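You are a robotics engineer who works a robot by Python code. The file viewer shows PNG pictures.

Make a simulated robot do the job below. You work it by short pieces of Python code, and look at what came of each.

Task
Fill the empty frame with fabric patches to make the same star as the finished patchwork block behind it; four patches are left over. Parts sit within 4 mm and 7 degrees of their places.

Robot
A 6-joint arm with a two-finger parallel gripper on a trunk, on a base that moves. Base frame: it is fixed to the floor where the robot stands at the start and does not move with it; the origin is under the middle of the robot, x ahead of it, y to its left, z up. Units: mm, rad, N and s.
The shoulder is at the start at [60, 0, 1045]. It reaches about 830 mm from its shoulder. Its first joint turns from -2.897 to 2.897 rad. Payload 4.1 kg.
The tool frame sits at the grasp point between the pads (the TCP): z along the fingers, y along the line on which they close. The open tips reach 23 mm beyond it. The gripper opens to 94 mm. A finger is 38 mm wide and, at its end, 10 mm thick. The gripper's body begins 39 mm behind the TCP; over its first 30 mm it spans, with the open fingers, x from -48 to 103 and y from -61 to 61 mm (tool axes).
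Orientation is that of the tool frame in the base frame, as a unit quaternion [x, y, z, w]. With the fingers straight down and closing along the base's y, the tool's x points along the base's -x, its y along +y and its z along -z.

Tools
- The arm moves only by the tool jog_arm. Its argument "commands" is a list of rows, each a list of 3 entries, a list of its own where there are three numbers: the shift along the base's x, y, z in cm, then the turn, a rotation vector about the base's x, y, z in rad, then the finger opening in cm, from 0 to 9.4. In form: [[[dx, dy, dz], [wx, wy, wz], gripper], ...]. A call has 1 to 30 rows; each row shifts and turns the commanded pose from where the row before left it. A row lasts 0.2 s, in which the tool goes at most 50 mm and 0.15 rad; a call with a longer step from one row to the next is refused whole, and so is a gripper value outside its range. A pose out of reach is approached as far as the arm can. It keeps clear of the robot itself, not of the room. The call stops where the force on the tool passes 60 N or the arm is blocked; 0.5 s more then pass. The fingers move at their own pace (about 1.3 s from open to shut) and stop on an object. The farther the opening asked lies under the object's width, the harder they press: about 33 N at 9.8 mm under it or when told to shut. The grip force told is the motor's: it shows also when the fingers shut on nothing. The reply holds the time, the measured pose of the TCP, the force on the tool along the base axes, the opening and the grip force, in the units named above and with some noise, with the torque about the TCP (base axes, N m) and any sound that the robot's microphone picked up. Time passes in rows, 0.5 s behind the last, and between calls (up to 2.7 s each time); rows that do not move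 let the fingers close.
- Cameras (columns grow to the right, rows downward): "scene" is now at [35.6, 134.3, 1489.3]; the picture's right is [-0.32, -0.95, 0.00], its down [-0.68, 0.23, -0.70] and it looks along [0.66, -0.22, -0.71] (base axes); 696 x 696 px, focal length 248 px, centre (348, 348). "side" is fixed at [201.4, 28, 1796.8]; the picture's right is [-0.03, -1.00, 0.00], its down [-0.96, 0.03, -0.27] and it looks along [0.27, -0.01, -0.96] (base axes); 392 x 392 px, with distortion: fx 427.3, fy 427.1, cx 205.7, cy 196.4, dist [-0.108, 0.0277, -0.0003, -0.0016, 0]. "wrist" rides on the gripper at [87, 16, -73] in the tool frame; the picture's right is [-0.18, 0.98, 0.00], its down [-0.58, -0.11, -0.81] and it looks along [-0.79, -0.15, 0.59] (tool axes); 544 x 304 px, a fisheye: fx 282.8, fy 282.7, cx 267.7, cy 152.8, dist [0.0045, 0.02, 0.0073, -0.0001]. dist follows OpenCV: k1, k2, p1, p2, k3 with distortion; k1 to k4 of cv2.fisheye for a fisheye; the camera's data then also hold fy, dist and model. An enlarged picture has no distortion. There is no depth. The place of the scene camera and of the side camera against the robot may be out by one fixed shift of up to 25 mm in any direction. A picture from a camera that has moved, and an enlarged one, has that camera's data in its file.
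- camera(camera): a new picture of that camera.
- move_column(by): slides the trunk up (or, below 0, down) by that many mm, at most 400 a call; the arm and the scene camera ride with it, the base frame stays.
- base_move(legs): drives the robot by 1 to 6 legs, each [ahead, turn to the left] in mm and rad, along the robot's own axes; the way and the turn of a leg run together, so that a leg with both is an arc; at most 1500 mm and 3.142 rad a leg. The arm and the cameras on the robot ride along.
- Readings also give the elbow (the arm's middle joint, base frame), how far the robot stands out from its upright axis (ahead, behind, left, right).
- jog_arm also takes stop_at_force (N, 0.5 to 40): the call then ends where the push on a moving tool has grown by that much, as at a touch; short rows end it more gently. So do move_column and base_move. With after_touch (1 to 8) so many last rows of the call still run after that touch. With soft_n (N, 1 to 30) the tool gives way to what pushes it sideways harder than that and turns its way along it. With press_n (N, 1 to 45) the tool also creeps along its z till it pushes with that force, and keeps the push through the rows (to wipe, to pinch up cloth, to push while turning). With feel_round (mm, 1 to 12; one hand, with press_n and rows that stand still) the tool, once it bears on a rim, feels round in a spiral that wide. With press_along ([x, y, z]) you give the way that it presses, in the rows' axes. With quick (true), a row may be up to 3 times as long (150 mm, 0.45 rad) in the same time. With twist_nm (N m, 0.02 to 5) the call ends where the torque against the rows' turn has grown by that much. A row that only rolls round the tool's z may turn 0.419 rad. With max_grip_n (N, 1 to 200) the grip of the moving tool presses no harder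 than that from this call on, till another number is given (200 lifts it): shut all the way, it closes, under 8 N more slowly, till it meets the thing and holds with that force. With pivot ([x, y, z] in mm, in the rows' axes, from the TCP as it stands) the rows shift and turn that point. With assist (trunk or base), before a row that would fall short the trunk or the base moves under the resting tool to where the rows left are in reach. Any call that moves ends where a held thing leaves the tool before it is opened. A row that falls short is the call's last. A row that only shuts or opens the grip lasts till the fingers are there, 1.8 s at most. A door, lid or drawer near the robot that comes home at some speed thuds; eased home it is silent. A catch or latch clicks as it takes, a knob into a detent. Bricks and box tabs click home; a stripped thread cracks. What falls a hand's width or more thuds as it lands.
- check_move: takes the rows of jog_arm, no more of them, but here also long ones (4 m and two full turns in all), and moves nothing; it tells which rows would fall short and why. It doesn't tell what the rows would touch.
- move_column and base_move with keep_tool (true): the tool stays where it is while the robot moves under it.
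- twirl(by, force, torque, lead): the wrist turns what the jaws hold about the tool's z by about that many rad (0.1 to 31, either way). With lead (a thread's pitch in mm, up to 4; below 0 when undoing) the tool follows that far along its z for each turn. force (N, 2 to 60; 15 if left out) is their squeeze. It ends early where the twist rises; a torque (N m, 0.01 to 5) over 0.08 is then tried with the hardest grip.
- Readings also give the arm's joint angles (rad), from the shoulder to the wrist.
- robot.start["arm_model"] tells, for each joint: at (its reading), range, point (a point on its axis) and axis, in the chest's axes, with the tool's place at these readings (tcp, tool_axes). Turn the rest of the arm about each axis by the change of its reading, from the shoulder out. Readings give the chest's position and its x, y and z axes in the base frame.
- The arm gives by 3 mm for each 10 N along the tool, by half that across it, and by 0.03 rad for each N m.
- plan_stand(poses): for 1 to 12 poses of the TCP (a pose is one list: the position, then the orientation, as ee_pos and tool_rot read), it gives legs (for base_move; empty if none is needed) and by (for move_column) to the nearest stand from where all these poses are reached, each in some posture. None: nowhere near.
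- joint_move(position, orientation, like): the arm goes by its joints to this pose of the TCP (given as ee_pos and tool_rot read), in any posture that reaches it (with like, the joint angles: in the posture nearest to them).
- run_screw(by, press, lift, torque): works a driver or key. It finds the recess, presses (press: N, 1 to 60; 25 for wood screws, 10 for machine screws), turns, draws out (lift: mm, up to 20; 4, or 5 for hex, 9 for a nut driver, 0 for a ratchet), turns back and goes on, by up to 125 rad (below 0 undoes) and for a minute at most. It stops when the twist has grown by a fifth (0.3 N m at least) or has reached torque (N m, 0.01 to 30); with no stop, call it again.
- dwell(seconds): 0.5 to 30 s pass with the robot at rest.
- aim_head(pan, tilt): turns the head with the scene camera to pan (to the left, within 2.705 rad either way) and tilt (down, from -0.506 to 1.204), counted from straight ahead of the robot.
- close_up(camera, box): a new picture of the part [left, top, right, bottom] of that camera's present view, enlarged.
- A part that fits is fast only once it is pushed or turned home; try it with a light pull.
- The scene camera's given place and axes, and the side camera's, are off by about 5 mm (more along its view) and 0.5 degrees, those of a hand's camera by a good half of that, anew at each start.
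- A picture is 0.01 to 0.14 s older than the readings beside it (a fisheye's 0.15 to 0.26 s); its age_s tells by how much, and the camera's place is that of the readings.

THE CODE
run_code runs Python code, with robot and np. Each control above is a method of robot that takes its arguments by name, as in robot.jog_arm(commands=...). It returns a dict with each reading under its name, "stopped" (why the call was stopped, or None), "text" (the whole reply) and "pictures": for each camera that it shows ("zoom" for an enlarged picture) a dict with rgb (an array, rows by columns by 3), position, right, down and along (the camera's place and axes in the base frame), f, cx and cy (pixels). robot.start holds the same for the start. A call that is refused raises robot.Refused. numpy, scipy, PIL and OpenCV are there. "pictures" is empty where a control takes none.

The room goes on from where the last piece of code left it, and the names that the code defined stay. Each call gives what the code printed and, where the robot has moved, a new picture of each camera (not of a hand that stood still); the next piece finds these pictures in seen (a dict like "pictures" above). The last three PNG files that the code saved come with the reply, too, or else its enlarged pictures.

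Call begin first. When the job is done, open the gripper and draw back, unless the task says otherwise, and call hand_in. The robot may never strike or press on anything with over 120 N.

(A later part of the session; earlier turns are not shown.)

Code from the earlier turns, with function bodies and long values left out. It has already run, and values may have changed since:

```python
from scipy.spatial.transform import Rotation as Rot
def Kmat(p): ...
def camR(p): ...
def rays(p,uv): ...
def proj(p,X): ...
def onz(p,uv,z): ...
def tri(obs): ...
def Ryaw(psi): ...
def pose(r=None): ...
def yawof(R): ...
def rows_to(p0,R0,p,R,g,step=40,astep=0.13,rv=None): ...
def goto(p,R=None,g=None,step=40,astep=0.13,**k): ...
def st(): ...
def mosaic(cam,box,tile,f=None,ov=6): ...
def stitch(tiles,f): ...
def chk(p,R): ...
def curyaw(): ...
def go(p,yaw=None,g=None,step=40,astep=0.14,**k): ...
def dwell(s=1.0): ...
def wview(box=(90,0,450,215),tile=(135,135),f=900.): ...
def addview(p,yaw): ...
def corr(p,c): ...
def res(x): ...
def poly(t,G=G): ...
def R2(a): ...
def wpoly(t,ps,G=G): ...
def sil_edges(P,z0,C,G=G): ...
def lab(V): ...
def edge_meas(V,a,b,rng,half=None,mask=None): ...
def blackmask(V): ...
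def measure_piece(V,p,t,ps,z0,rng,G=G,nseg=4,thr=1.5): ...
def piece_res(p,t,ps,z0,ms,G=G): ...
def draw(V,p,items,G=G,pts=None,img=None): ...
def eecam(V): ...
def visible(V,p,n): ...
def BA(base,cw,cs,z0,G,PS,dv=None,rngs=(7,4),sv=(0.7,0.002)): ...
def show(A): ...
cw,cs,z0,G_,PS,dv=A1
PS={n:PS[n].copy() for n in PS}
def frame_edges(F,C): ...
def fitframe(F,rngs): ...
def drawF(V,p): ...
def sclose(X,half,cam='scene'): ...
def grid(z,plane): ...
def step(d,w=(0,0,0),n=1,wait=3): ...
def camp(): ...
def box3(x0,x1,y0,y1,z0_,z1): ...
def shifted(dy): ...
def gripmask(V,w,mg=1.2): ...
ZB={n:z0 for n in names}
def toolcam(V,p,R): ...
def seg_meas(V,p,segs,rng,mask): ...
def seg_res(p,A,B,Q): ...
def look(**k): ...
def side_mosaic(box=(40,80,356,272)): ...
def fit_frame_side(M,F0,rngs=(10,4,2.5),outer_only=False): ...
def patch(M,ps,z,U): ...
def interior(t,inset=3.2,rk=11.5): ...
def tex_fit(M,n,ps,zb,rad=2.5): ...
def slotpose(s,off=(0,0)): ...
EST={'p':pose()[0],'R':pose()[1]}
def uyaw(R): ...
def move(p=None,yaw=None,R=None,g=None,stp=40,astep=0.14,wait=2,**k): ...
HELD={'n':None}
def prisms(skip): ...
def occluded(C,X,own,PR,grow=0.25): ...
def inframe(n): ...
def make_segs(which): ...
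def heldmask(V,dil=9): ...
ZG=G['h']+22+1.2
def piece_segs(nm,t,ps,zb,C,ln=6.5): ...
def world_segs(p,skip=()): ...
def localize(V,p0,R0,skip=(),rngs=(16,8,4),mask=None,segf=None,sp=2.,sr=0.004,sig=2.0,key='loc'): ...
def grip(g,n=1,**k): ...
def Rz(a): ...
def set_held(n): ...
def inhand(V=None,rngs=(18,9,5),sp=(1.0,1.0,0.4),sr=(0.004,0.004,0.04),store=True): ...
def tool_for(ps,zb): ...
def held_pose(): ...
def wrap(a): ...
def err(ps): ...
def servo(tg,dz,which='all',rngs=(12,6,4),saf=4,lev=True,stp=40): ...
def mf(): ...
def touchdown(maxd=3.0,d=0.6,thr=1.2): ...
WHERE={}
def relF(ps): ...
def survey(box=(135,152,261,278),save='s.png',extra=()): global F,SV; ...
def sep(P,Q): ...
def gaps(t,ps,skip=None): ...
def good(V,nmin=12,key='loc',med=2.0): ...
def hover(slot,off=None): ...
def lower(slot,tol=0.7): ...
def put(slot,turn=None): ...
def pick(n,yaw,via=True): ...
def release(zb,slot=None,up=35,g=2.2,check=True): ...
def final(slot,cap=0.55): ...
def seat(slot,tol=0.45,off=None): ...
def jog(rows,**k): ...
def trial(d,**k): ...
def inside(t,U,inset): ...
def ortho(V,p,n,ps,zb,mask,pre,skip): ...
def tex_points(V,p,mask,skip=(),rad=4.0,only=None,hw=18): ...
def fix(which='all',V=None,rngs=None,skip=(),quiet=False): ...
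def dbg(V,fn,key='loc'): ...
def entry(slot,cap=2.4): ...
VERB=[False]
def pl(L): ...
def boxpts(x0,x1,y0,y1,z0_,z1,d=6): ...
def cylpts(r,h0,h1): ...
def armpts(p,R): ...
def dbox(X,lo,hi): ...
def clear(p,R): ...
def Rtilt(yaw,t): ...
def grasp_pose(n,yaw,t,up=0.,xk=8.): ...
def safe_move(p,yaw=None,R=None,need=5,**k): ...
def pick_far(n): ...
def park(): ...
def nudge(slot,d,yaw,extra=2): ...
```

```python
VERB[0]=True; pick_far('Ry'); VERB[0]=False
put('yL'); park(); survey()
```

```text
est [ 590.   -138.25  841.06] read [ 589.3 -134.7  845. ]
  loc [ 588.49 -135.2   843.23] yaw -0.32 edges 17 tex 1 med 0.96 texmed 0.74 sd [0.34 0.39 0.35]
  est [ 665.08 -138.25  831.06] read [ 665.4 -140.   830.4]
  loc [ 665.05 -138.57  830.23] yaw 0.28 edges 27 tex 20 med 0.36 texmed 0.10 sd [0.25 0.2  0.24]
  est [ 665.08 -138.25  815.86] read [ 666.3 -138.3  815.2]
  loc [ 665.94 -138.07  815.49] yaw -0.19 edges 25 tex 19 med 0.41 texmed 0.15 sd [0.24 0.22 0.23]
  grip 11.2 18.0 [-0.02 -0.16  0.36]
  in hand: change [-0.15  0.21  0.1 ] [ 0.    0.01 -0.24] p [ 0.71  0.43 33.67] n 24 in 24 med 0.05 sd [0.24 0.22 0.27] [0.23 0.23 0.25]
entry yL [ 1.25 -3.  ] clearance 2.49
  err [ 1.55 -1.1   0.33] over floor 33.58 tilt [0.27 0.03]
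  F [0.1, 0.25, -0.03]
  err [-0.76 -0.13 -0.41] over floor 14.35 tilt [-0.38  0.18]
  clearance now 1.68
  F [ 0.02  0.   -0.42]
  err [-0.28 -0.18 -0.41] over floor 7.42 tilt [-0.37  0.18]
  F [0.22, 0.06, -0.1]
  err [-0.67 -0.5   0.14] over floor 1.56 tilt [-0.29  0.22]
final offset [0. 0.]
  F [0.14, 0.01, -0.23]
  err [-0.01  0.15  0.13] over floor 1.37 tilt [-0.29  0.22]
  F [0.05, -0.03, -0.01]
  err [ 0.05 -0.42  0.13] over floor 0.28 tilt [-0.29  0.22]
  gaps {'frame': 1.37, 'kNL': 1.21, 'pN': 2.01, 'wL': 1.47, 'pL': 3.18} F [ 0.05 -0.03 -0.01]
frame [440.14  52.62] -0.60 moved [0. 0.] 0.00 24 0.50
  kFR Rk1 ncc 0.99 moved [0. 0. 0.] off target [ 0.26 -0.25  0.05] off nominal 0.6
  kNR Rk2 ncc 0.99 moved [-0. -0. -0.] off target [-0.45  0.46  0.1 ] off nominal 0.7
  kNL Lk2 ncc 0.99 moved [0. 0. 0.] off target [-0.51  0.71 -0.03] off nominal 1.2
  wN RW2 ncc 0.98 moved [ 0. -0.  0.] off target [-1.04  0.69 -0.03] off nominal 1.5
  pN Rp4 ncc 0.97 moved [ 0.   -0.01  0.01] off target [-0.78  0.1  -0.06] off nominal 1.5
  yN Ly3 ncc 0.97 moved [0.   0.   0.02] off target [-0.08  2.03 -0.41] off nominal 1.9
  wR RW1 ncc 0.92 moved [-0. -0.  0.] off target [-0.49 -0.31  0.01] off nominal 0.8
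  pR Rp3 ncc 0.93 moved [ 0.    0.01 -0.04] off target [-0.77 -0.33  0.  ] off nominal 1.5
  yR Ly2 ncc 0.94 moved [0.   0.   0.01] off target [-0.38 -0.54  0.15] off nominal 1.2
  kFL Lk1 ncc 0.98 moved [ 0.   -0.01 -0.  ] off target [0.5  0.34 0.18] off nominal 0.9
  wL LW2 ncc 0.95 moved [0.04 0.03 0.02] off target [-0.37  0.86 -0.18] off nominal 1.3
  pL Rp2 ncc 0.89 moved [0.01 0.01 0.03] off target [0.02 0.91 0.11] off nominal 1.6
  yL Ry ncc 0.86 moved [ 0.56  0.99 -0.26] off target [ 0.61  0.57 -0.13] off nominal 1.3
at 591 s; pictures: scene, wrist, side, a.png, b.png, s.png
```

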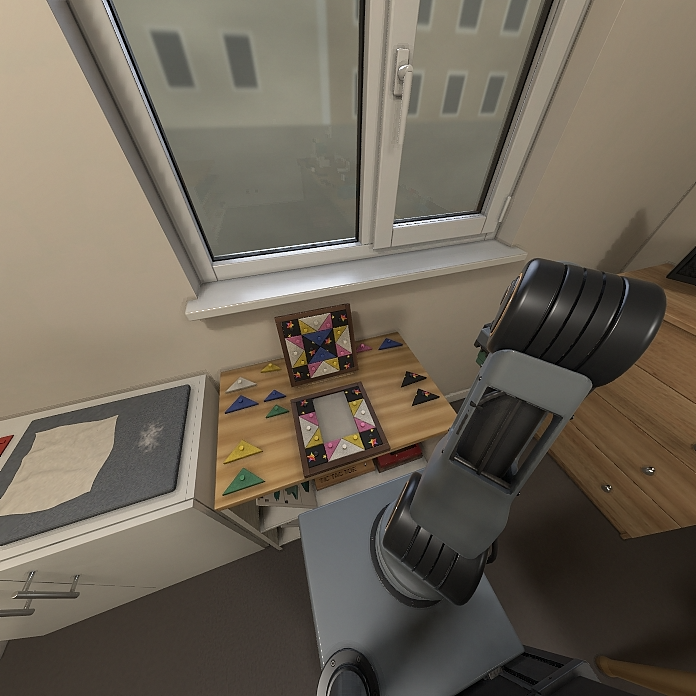

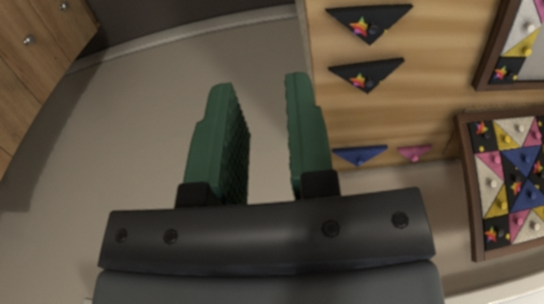

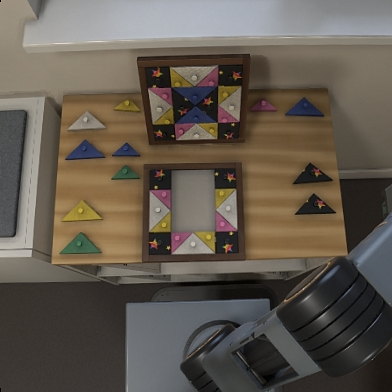

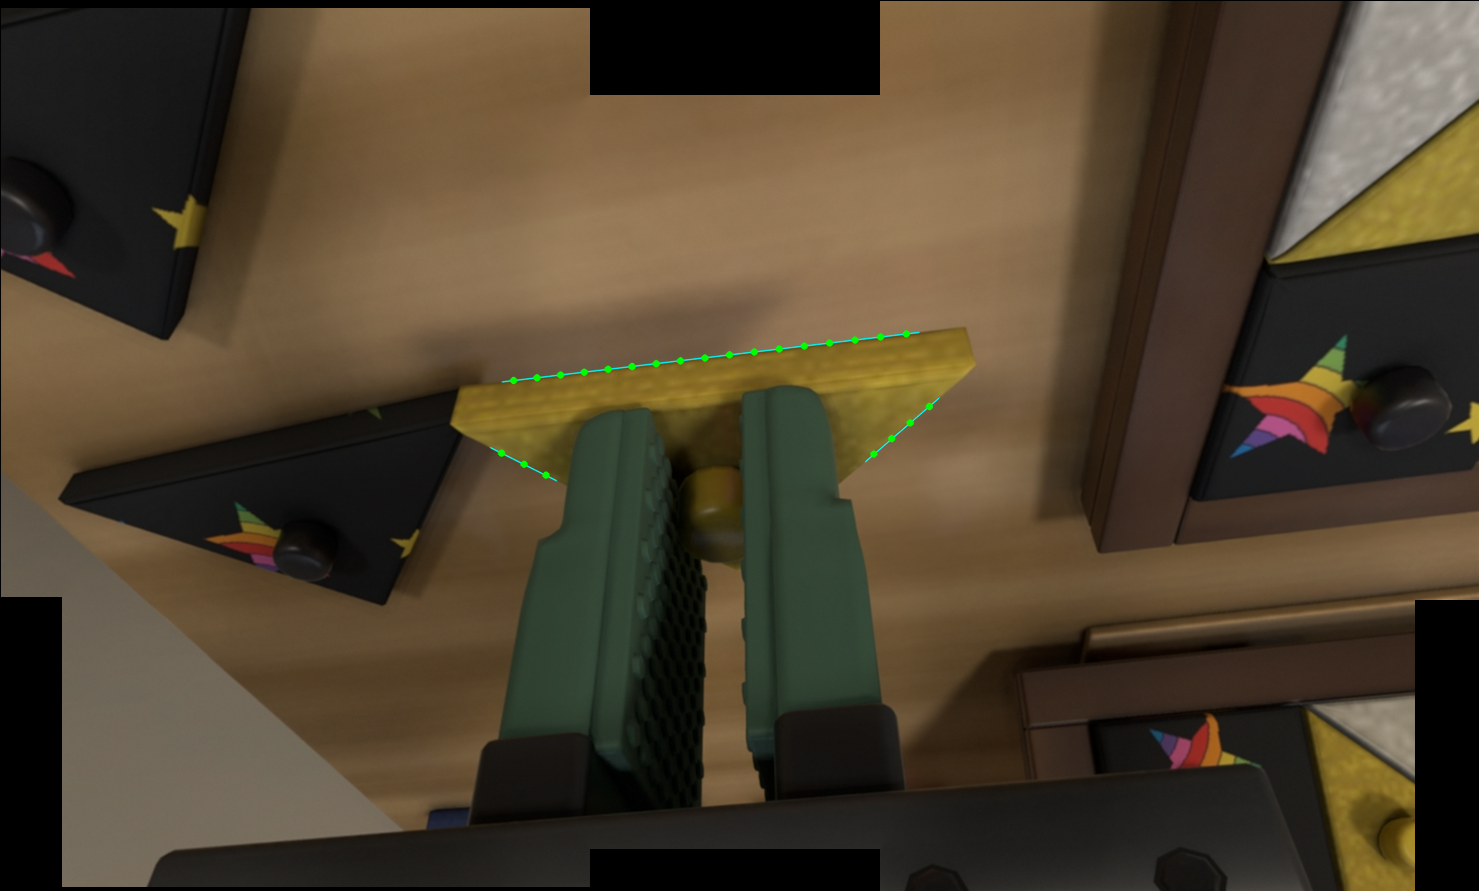

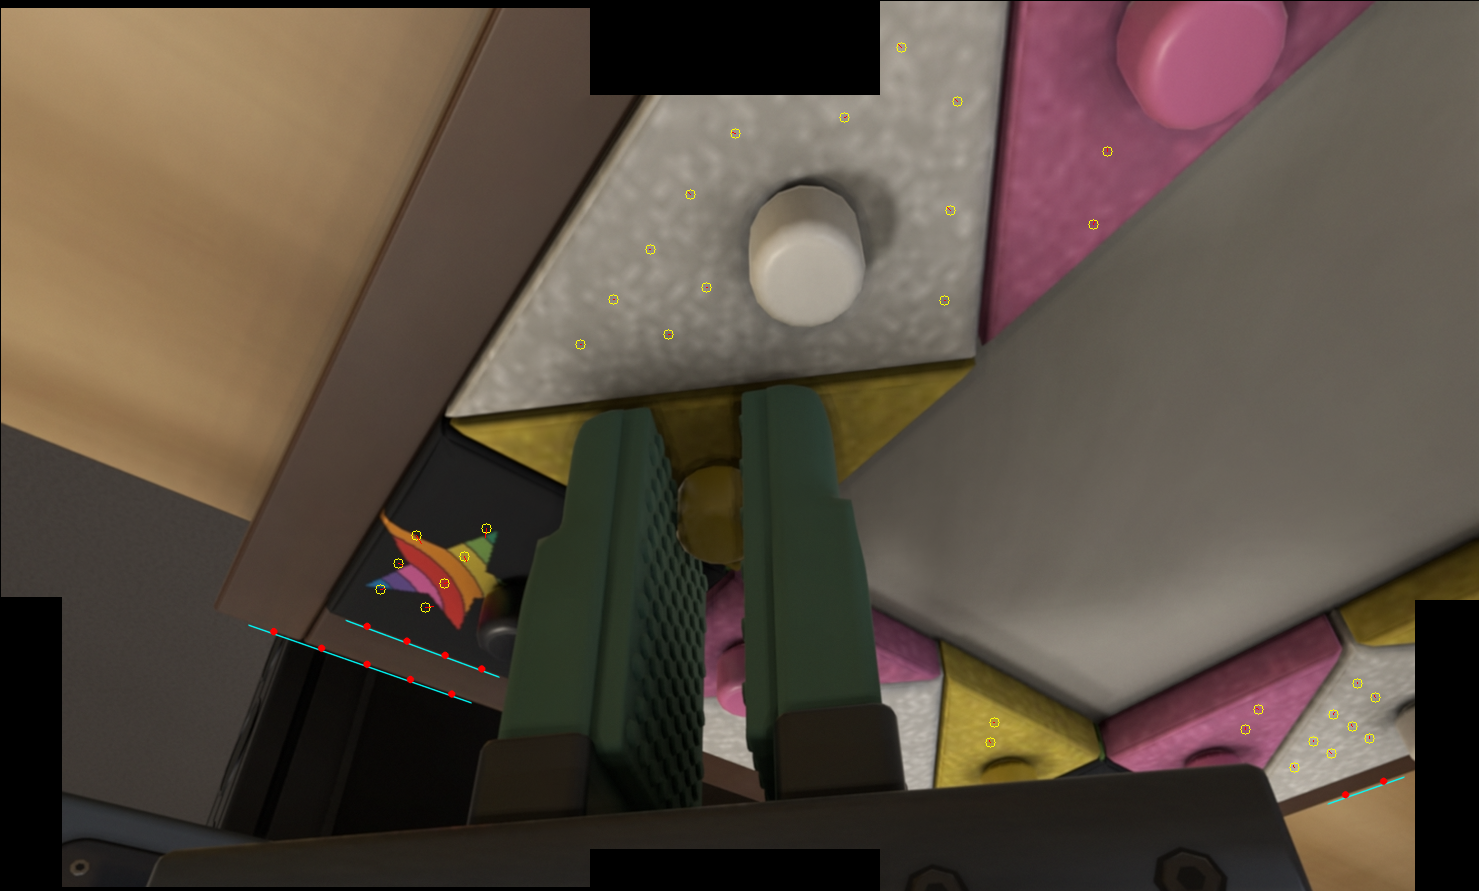

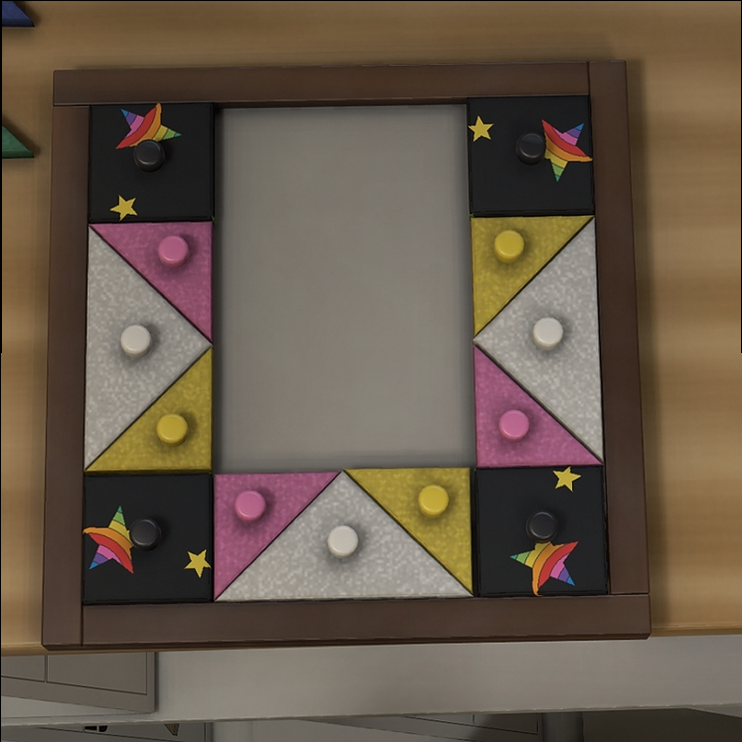

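```python
def fetch_grip(n,yaw,t,xk=7.):
    p,R=grasp_pose(n,yaw,t,0,xk)
    move(p+[-130,0,60],yaw,R=R,g=2.2,wait=0); move(p+[-70,0,24],R=R,wait=5); V=fix(); st()
    safe_move(p+[-14,0,9],R=R,wait=4); V=fix(); dbg(V,'b.png')
    safe_move(p+[0,0,2.5],R=R,wait=4); V=fix(); good(V,8)
    safe_move(p,R=R,wait=4); V=fix(); good(V,8); dbg(V,'b.png'); print('  want',p,'F',mf())
    if EST['p'][2]-p[2]>0.6: safe_move(p,wait=4); V=fix(); print('  F',mf())
    r=grip(0.0,3,max_grip_n=25); print('  grip',r['width'],r['grasp_force'],mf()); assert 9<r['width']<13.5
    set_held(n); p=EST['p'].copy()
    safe_move(p+[-4,0,5],wait=3,stp=4); V=inhand(sr=(0.02,0.03,0.04)); dbg(V,'a.png','hand')
def fetch_set(dest,over=False):
    n=HELD['n']; p=EST['p'].copy()
    safe_move(p+[-12,0,9],wait=0,stp=8); safe_move(p+[-36,0,21],wait=0,stp=12)
    h,zb,tl=held_pose(); d=np.r_[np.array(dest)-h[:2],0]; move(EST['p']+d,wait=4,stp=20)
    V=inhand(sr=(0.02,0.03,0.04)); V=fix(V=V); h,zb,tl=held_pose(); print('  held',h,zb-z0,tl)
    move(EST['p']-[0,0,zb-z0-2.5],wait=4,stop_at_force=3); touchdown(5,0.7); V=fix(); print('  held',held_pose())
    release(z0,check=False)
VERB[0]=True
fetch_grip('RB',-10,14)
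```

```text
est [ 642.12 -243.58  843.44] read [ 640.8 -242.8  846.8]
  loc [ 641.6  -242.18  846.32] yaw -10.27 edges 13 tex 11 med 0.27 texmed 0.17 sd [0.29 0.13 0.2 ]
t 594.6 p [ 640.8 -242.8  846.8] yaw -10.27 z [0.233, -0.045, -0.971] F [0.1, -0.1, -0.7] w 21.8 gf 0.1 q [0.443, 0.897, 0.0, 1.384, 0.103, 0.628, -0.34]
  est [ 698.12 -243.58  828.44] read [ 695.5 -244.3  828. ]
  loc [ 696.5  -243.69  827.57] yaw -9.79 edges 32 tex 8 med 0.51 texmed 0.37 sd [0.21 0.08 0.17]
  est [ 712.12 -243.58  821.94] read [ 711.7 -244.4  822.8]
  loc [ 713.25 -244.61  821.52] yaw -10.29 edges 29 tex 10 med 0.53 texmed 0.51 sd [0.19 0.08 0.18]
  est [ 712.12 -243.58  819.44] read [ 711.1 -243.6  820.2]
  loc [ 712.62 -243.39  819.46] yaw -10.28 edges 28 tex 11 med 0.62 texmed 0.43 sd [0.15 0.07 0.13]
  want [ 712.12 -243.58  819.44] F [-0.18 -0.36  0.07]
  grip 10.6 22.5 [0.18 0.21 0.18]
  in hand: change [-0.28 -0.09  0.12] [-0.18  0.01  0.27] p [ 1.67 -0.05 37.65] n 45 in 44 med 0.08 sd [0.24 0.51 0.22] [0.73 0.54 0.69]
at 603 s; pictures: scene, wrist, side, b.png, a.png
```

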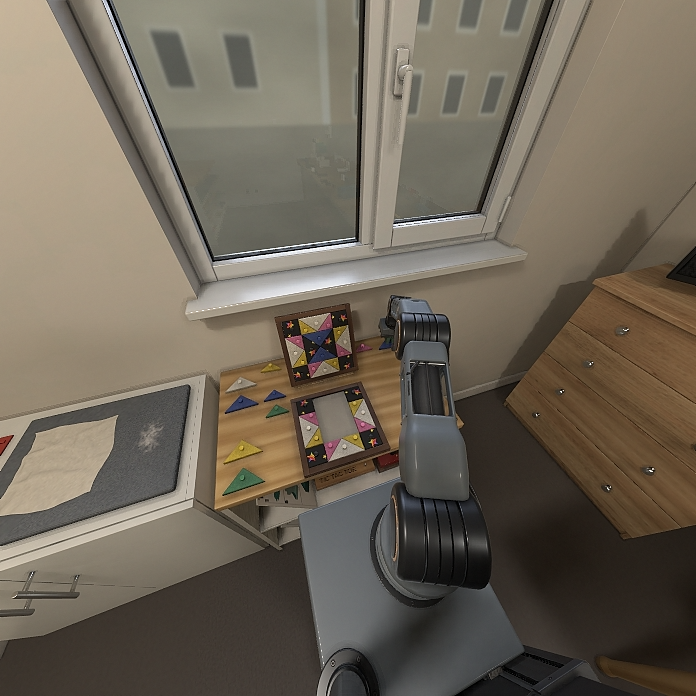

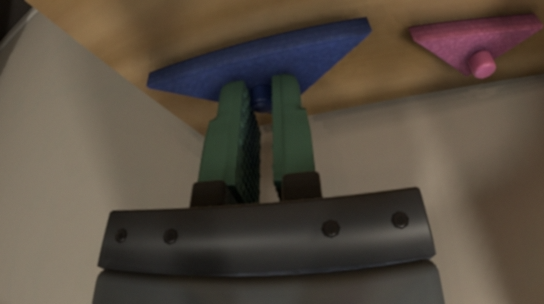

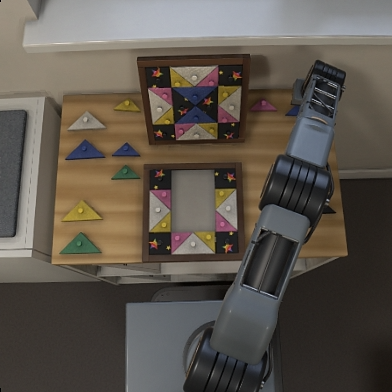

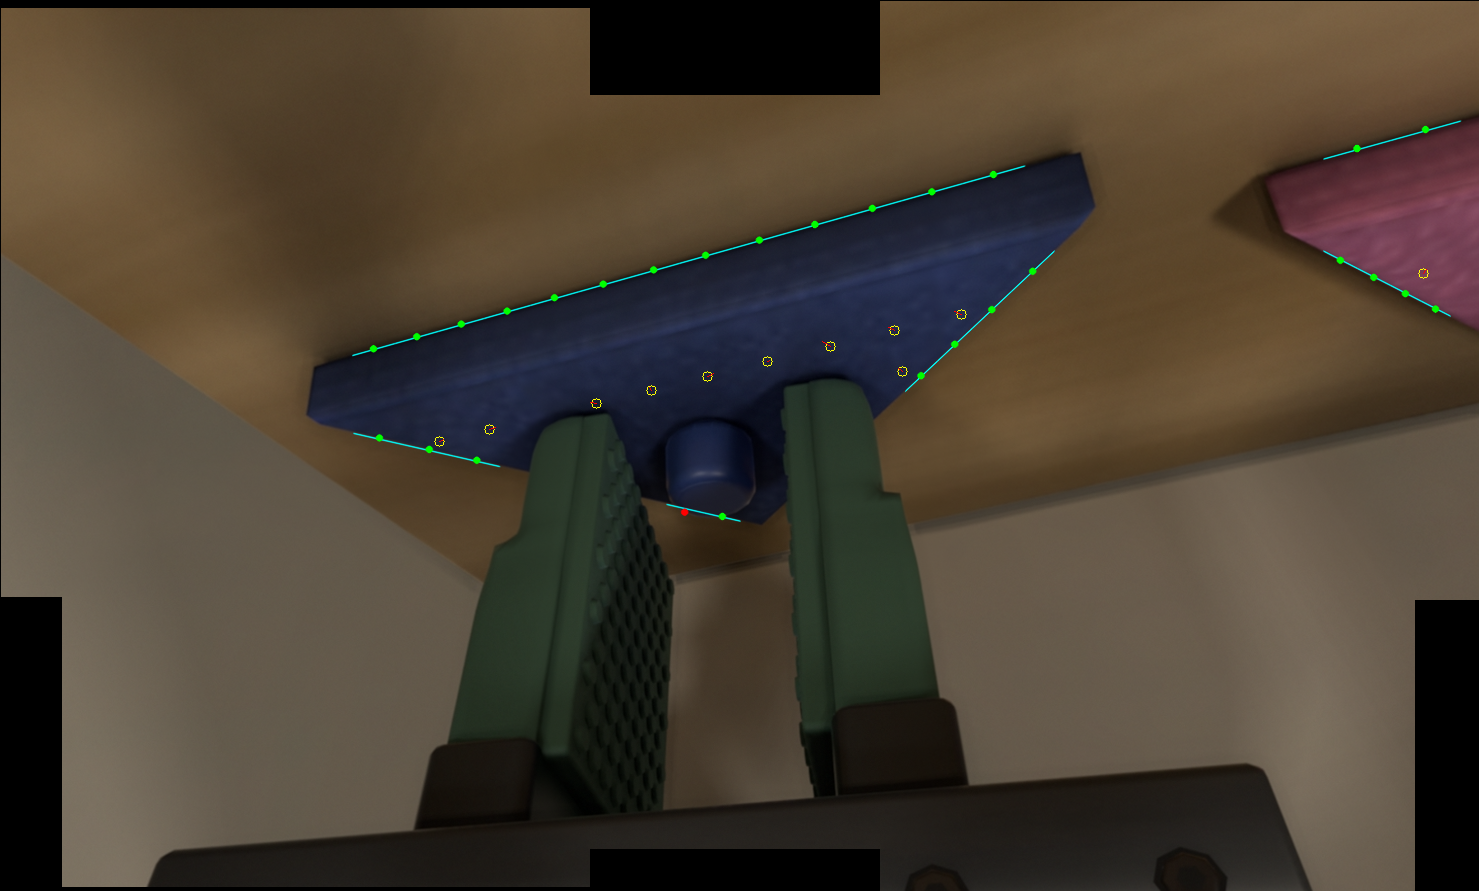

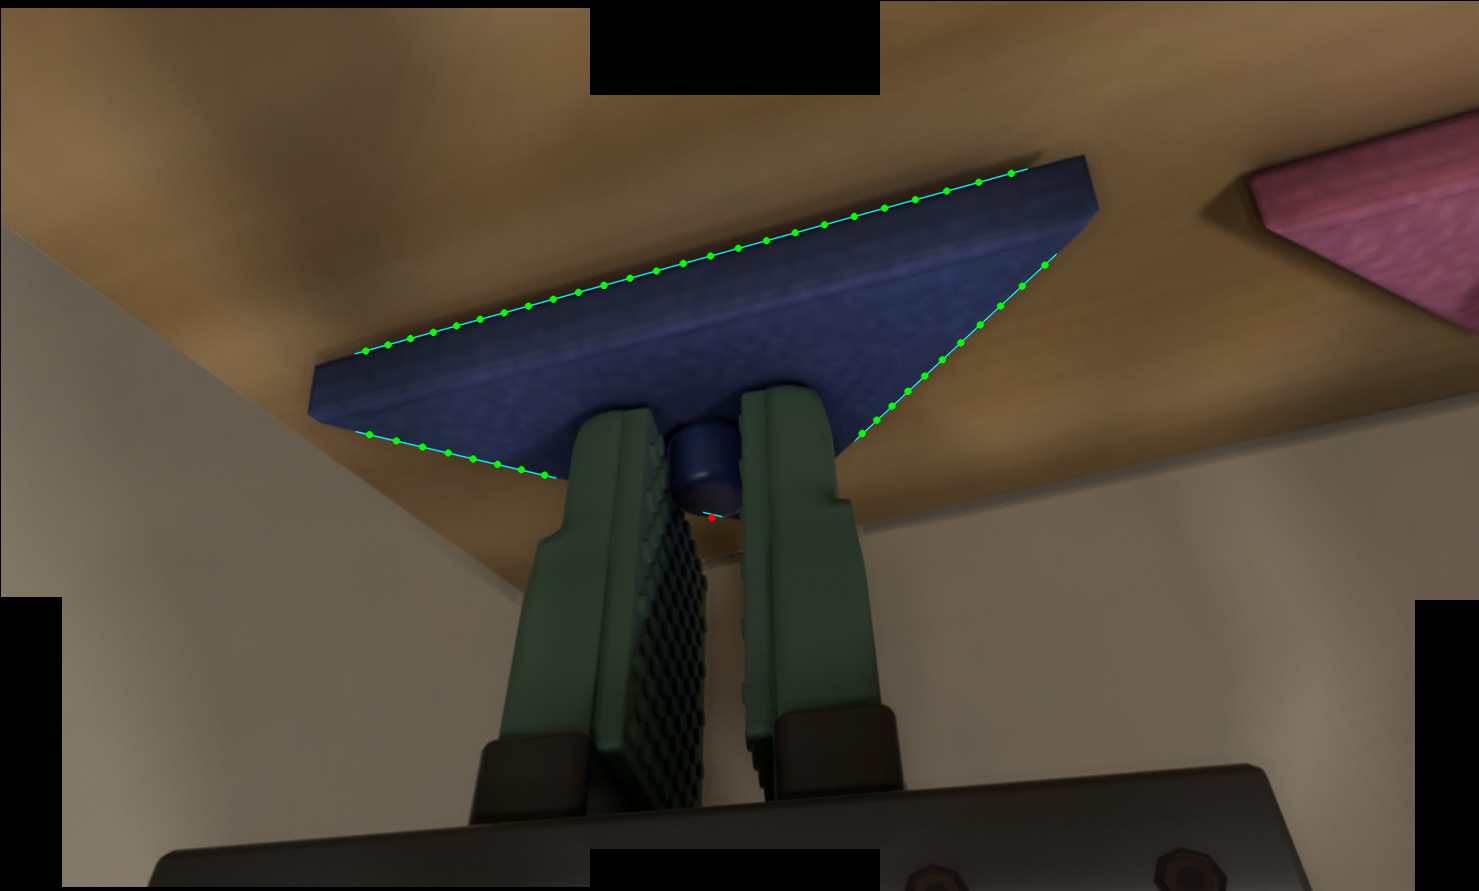

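```python
fetch_set((600,-243))
move(EST['p']+[-40,0,30],wait=0)
fetch_grip('Rp1',13,16)
```

```text
in hand: change [-0.15  0.02  0.12] [ 0.01 -0.03  0.01] p [ 1.53 -0.03 37.77] n 45 in 44 med 0.11 sd [0.24 0.51 0.22] [0.72 0.54 0.69]
  est [ 601.66 -243.26  845.46] read [ 602.1 -241.6  845.6]
  loc [ 601.81 -241.91  845.41] yaw -10.32 edges 8 tex 0 med 0.60 texmed -1.00 sd [0.87 0.65 0.52]
  held [ 600.14 -241.51   -0.06] 25.711716199607395 [ 0.23 -0.42]
   down 0.7 [-0.12  0.17  0.24]
   down 1.4 [-0.14 -0.22 -0.08]
   down 2.1 [ 0.32 -0.05 -0.25]
   down 2.8 [-0.13  0.12  0.27]
   down 3.5 [-0.43  0.25  2.56]
  est [ 601.81 -241.91  818.69] read [ 603.3 -245.   820.8]
  loc [ 602.64 -243.27  819.43] yaw -10.30 edges 13 tex 0 med 0.39 texmed -1.00 sd [0.79 0.6  0.46]
  held (array([ 601.02, -242.95,   -0.06]), np.float64(781.6643557112156), array([ 0.14, -0.29]))
  est [ 650.86 -135.07  843.83] read [ 650.4 -136.8  842.8]
  loc [ 650.35 -135.9   842.72] yaw 13.33 edges 1 tex 1 med 0.68 texmed 0.34 sd [0.88 0.34 0.56]
t 621.3 p [ 650.4 -136.8  842.8] yaw 13.33 z [0.268, 0.063, -0.961] F [-0.1, 0.0, 0.0] w 21.8 gf 0.0 q [0.288, 0.833, 0.0, 1.532, 0.265, 0.548, -0.731]
Traceback (most recent call last):
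  File "code45", line 4, in <module>
    fetch_grip('Rp1',13,16)
    ~~~~~~~~~~^^^^^^^^^^^^^
  File "code44", line 5, in fetch_grip
    safe_move(p+[-14,0,9],R=R,wait=4); V=fix(); dbg(V,'b.png')
    ~~~~~~~~~^^^^^^^^^^^^^^^^^^^^^^^^
  File "code40", line 7, in safe_move
    assert worst[0]>=need,worst
           ^^^^^^^^^^^^^^
AssertionError: (np.float64(4.411543377500948), {'body-block': 4, 'fingers-block': 24}, 539)
at 621 s; pictures: scene, wrist, side, 1992_zoom.png, 1993_zoom.png, 1994_zoom.png
```

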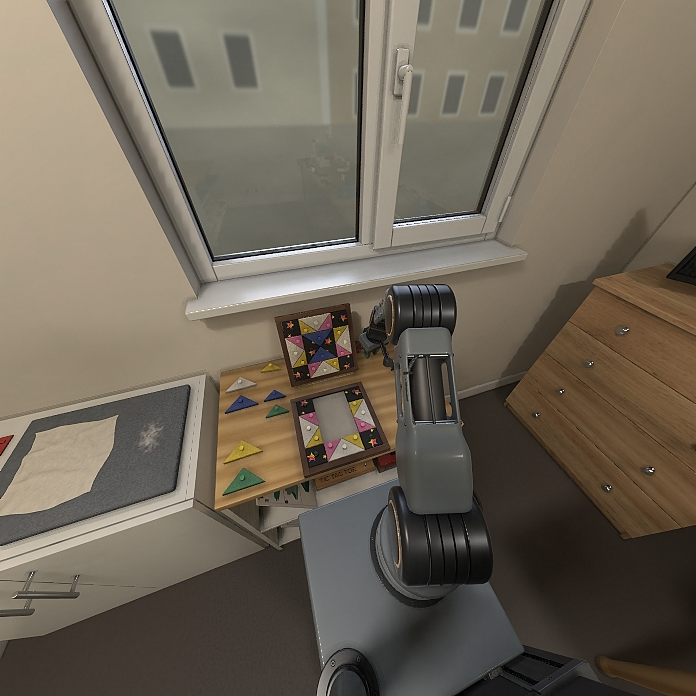

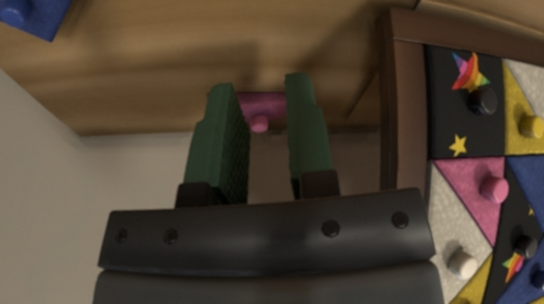

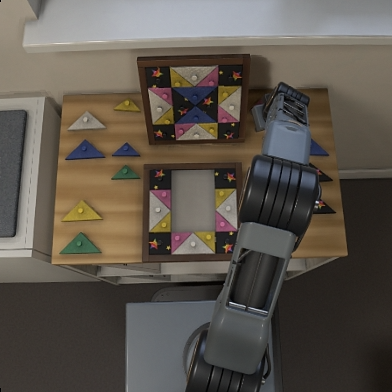

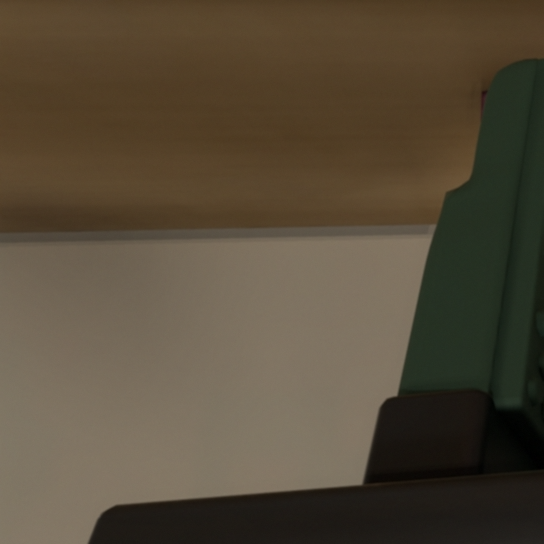

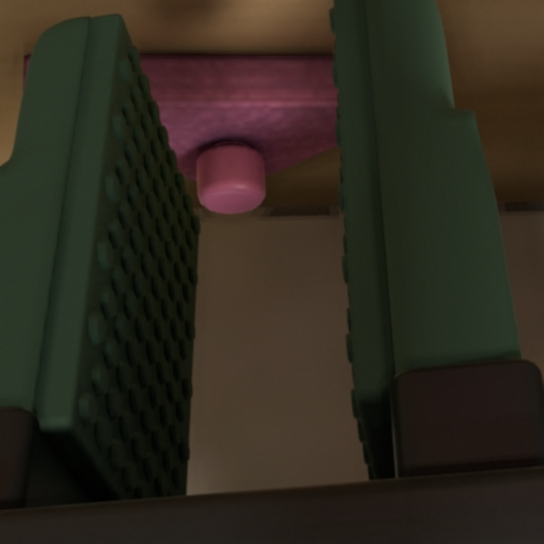

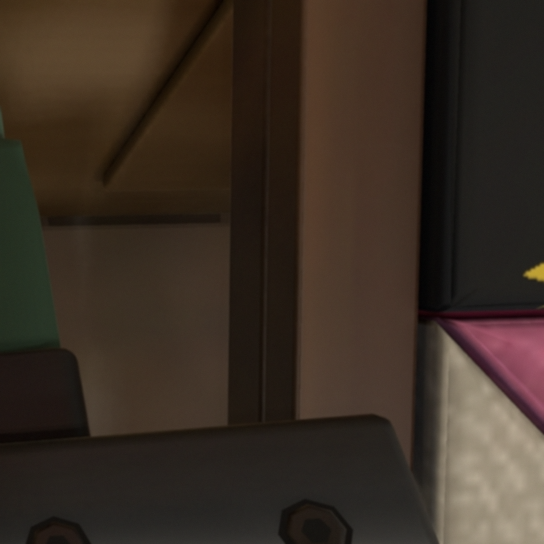

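```python
def fetch_grip(n,yaw,t,xk=7.,side=0.,start=True,need=5):
    p,R=grasp_pose(n,yaw,t,0,xk)
    if start: move(p+[-130,side,60],yaw,R=R,g=2.2,wait=0); move(p+[-70,side,24],R=R,wait=5); V=fix(); st()
    else: move(EST['p']+[0,side,0],wait=4)
    safe_move(p+[-25,side*0.8,13],R=R,wait=4,need=need); V=fix(); dbg(V,'b.png')
    safe_move(p+[-8,side*0.15,6],R=R,wait=4,need=need); V=fix(); good(V,8)
    safe_move(p+[0,0,2.0],R=R,wait=4,need=need); V=fix(); good(V,8)
    safe_move(p,R=R,wait=4,need=need); V=fix(); good(V,8); dbg(V,'b.png'); print('  want',p,'F',mf())
    if EST['p'][2]-p[2]>0.6: safe_move(p,wait=4,need=need); V=fix(); print('  F',mf())
    r=grip(0.0,3,max_grip_n=25); print('  grip',r['width'],r['grasp_force'],mf()); assert 9<r['width']<13.5
    set_held(n); p=EST['p'].copy()
    safe_move(p+[-4,side*0.1,5],wait=3,stp=4,need=need); V=inhand(sr=(0.02,0.03,0.04)); dbg(V,'a.png','hand')
def fetch_set(dest,side=0.,need=5):
    n=HELD['n']; p=EST['p'].copy()
    safe_move(p+[-12,side*0.5,9],wait=0,stp=8,need=need); safe_move(p+[-36,side,21],wait=0,stp=12,need=need); safe_move(p+[-100,side,24],wait=0,stp=20,need=need)
    h,zb,tl=held_pose(); d=np.r_[np.array(dest)-h[:2],0]; move(EST['p']+d,wait=4,stp=20)
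    V=inhand(sr=(0.02,0.03,0.04)); V=fix(V=V); h,zb,tl=held_pose(); print('  held',h,zb-z0,tl)
    move(EST['p']-[0,0,zb-z0-2.5],wait=4,stop_at_force=3); touchdown(5,0.7); V=fix(); print('  held',held_pose())
    release(z0,check=False)
fetch_grip('Rp1',13,16,side=-14,start=False)
```

```text
est [ 695.86 -146.27  832.83] read [ 695.4 -144.9  832.5]
  loc [ 695.21 -144.99  832.15] yaw 12.76 edges 12 tex 1 med 0.31 texmed 0.11 sd [0.73 0.23 0.54]
  est [ 712.86 -137.17  825.83] read [ 712.2 -137.6  828.4]
  loc [ 712.27 -137.3   826.48] yaw 13.34 edges 9 tex 0 med 0.72 texmed -1.00 sd [0.72 0.69 0.61]
  est [ 720.86 -135.07  821.83] read [ 721.2 -135.2  821.9]
  loc [ 721.06 -134.99  821.8 ] yaw 12.77 edges 11 tex 0 med 1.00 texmed -1.00 sd [0.64 0.47 0.53]
  est [ 720.86 -135.07  819.83] read [ 722.  -137.2  819.7]
  loc [ 721.69 -135.62  819.91] yaw 12.77 edges 11 tex 0 med 1.57 texmed -1.00 sd [0.68 0.59 0.58]
  want [ 720.86 -135.07  819.83] F [ 0.09  0.02 -0.02]
  grip 10.4 24.0 [ 0.18 -0.03 -0.09]
  in hand: change [-0.08  0.88 -0.26] [ 0.12 -0.54  1.07] p [ 1.41  0.53 37.72] n 26 in 26 med 0.08 sd [0.5  0.52 0.24] [0.84 0.96 0.98]
at 632 s; pictures: scene, wrist, side, b.png, a.png
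```

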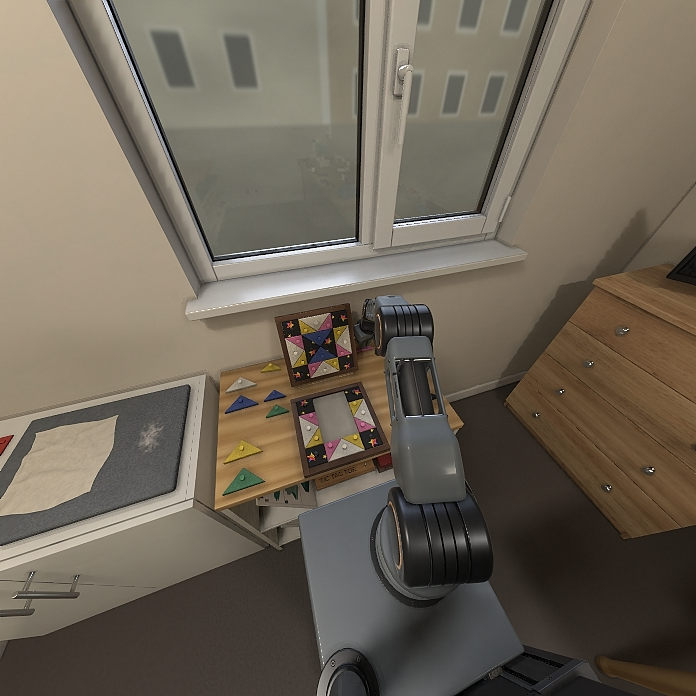

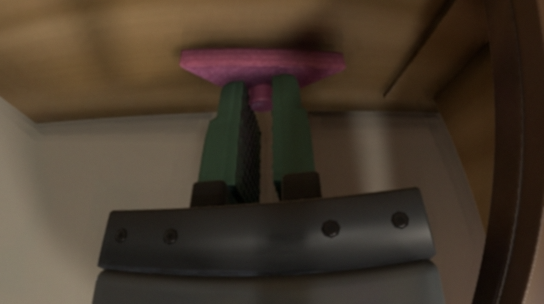

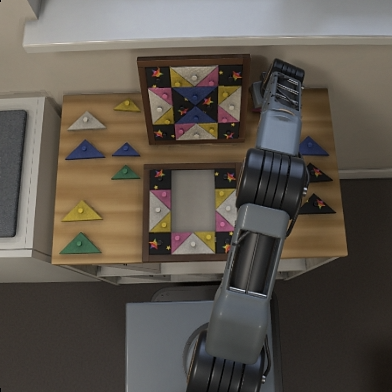

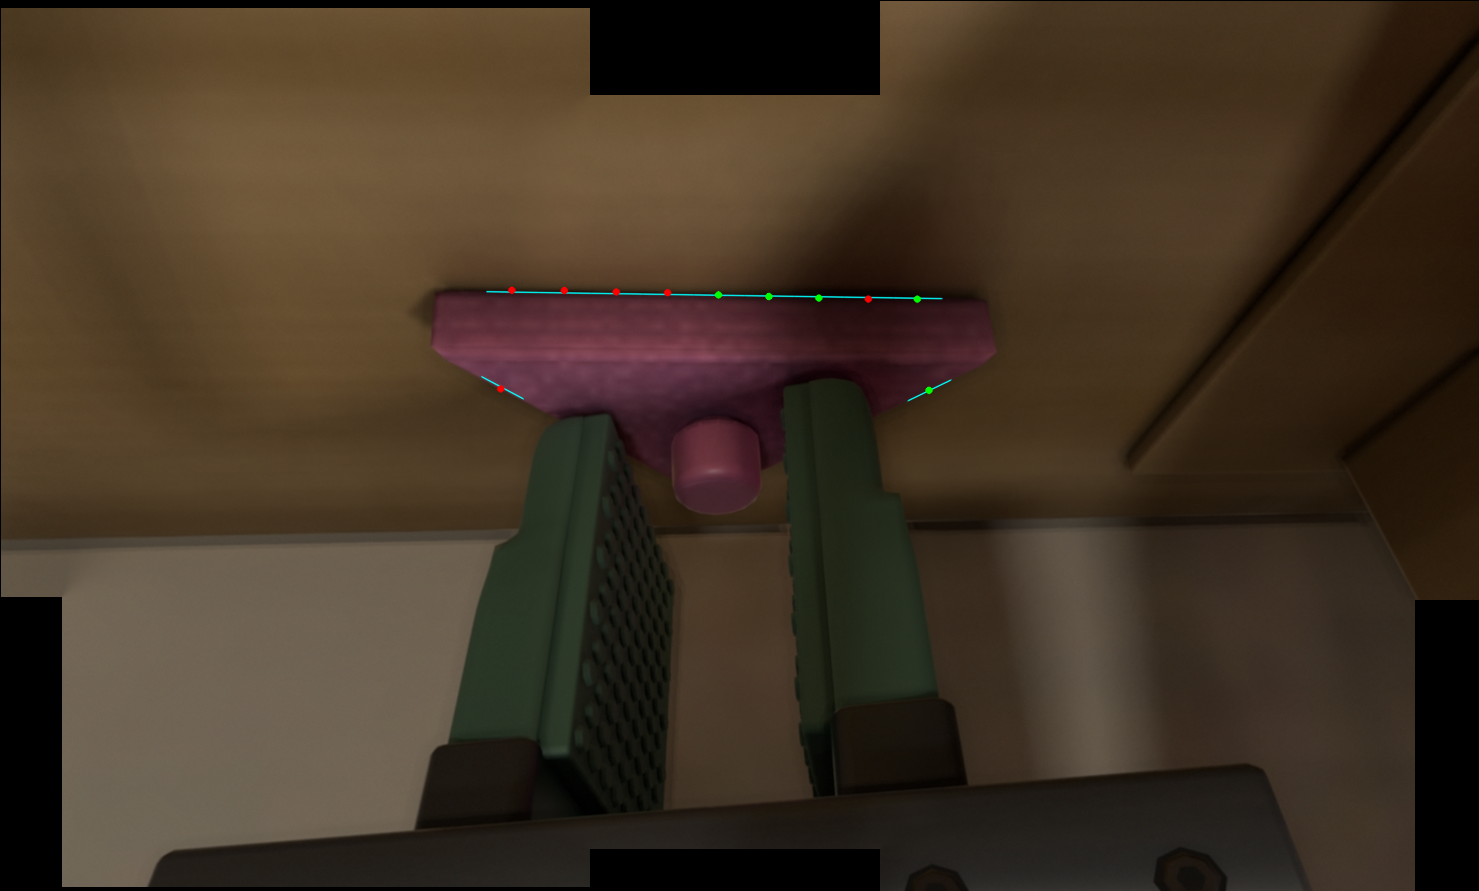

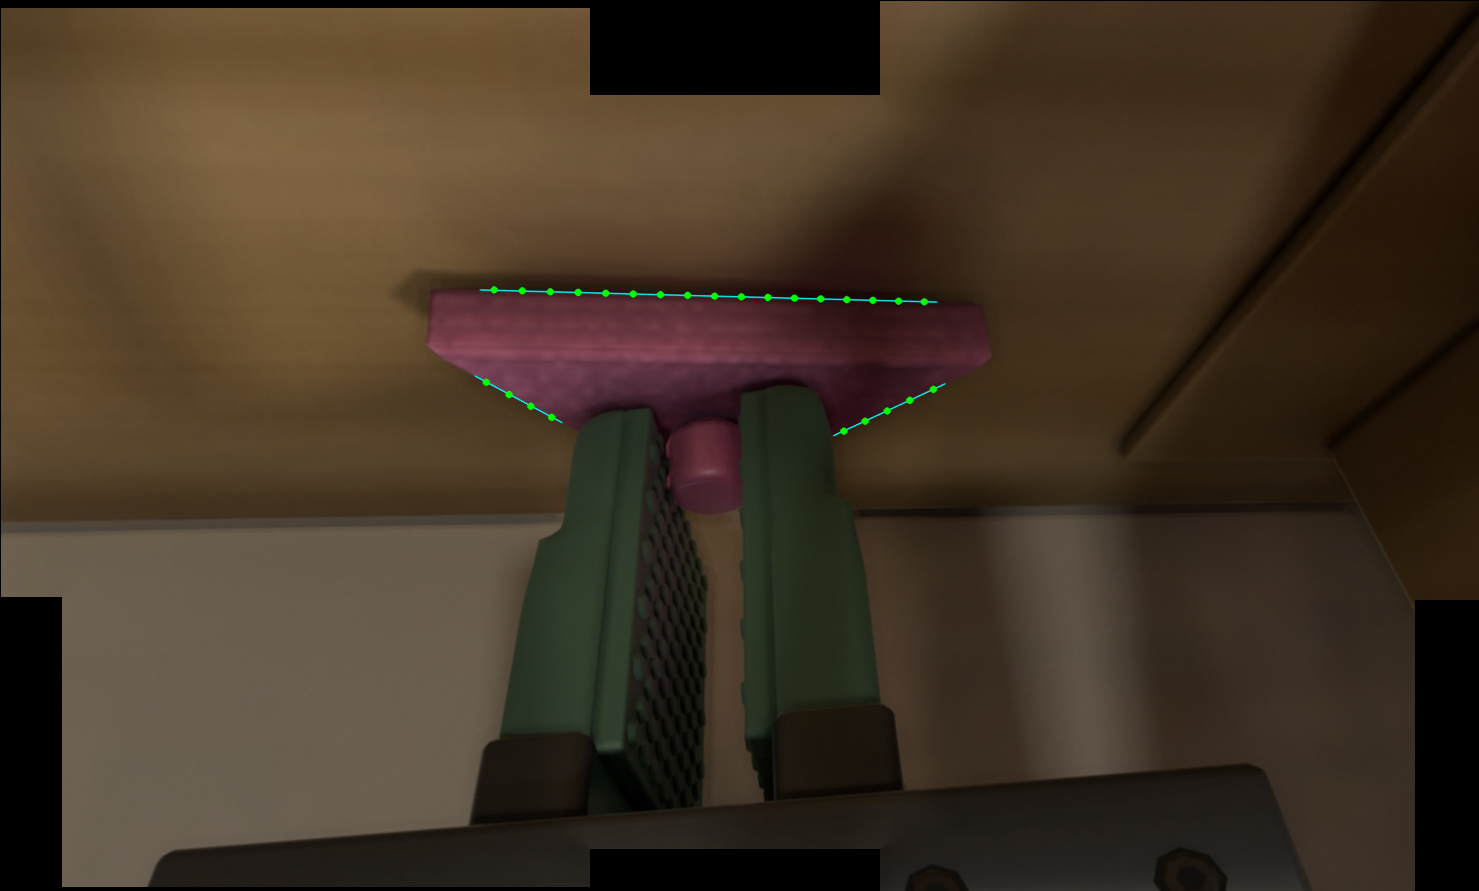

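```python
fetch_set((490,-135),side=-12)
move([480,-100,920],0,wait=0); move([480,250,920],10,wait=0)
fetch_grip('LW1',15,14)
fetch_set((527,323))
```

```text
in hand: change [ 0.03  0.04 -0.03] [-0.01 -0.05 -0.03] p [ 1.44  0.56 37.69] n 26 in 26 med 0.03 sd [0.49 0.52 0.23] [0.84 0.96 0.98]
  est [ 491.79 -134.47  848.91] read [ 492.4 -135.3  848.8]
  loc [ 492.02 -134.64  847.31] yaw 13.25 edges 53 tex 18 med 1.11 texmed 0.78 sd [0.11 0.13 0.11]
  held [ 490.28 -135.24   -0.04] 27.699165072203982 [0.42 0.15]
   down 0.7 [-0.41 -0.3   0.04]
   down 1.4 [ 0.11 -0.09 -0.06]
   down 2.1 [-0.16 -0.05 -0.16]
   down 2.8 [0.16 0.05 0.  ]
   down 3.5 [-0.12  0.12  0.06]
   down 4.2 [-0.17 -0.07  0.15]
   down 4.9 [ 0.11 -0.27 -0.14]
   down 5.6 [-0.38  0.19  2.53]
  est [ 492.02 -134.64  816.51] read [ 491.9 -134.5  820.8]
  loc [ 492.62 -134.05  818.75] yaw 13.42 edges 40 tex 12 med 1.14 texmed 0.47 sd [0.13 0.13 0.1 ]
  held (array([ 490.86, -134.72,   -0.04]), np.float64(781.0717581488068), array([0.44, 0.25]))
  est [618.82 323.46 843.44] read [617.9 321.2 844. ]
  loc [617.23 322.51 844.08] yaw 14.69 edges 44 tex 27 med 0.36 texmed 0.15 sd [0.13 0.06 0.13]
t 659.6 p [617.9 321.2 844. ] yaw 14.69 z [0.238, 0.065, -0.969] F [-0.2, -0.5, -0.8] w 21.6 gf 0.1 q [-0.585, 0.951, 0.0, 1.288, -0.126, 0.672, 0.421]
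  est [663.82 323.46 832.44] read [663.4 325.4 833.7]
  loc [663.53 325.19 833.11] yaw 15.17 edges 33 tex 11 med 0.59 texmed 0.27 sd [0.2  0.08 0.18]
  est [680.82 323.46 825.44] read [680.2 321.5 825.2]
  loc [680.41 323.   824.69] yaw 15.15 edges 26 tex 9 med 0.63 texmed 0.37 sd [0.21 0.09 0.16]
  est [688.82 323.46 821.44] read [689.6 322.7 822.4]
  loc [689.15 323.53 821.05] yaw 14.68 edges 28 tex 13 med 0.77 texmed 0.70 sd [0.17 0.07 0.14]
  est [688.82 323.46 819.44] read [689.6 322.  819. ]
  loc [689.16 322.75 819.08] yaw 15.08 edges 28 tex 12 med 0.56 texmed 0.51 sd [0.18 0.07 0.15]
  want [688.82 323.46 819.44] F [-0.04  0.04 -0.04]
  grip 10.6 22.8 [-0.01 -0.07  0.13]
  in hand: change [ 0.6   1.71 -0.47] [ 0.32 -0.88  1.97] p [ 2.35  1.35 36.68] n 44 in 25 med 1.13 sd [0.28 0.61 0.18] [0.8  0.64 0.81]
  in hand: change [-1.97 -1.69  1.09] [-0.04  1.33 -2.18] p [ 0.38 -0.35 37.76] n 40 in 30 med 0.77 sd [0.29 0.64 0.18] [0.78 0.59 0.8 ]
  est [529.92 324.53 848.08] read [531.6 325.  848.4]
  loc [530.94 325.6  848.29] yaw 15.03 edges 28 tex 5 med 0.75 texmed 0.44 sd [0.39 0.26 0.33]
  held [530.7  325.88   0.03] 28.591423301938903 [-0.22  0.08]
   down 0.7 [-0.23  0.26  0.04]
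   down 1.4 [-0.05 -0.18 -0.03]
   down 2.1 [ 0.05 -0.18 -0.43]
   down 2.8 [-0.11 -0.03 -0.14]
   down 3.5 [-0.21 -0.03  0.2 ]
   down 4.2 [ 0.02 -0.05  2.77]
  est [530.94 325.6  818.  ] read [531.6 324.  819.9]
  loc [530.86 325.03 819.45] yaw 15.04 edges 24 tex 4 med 0.74 texmed 0.69 sd [0.52 0.35 0.33]
  held (array([530.7 , 325.32,   0.03]), np.float64(781.6851799731189), array([-0.33,  0.07]))
at 687 s; pictures: scene, wrist, side, b.png, a.png
```

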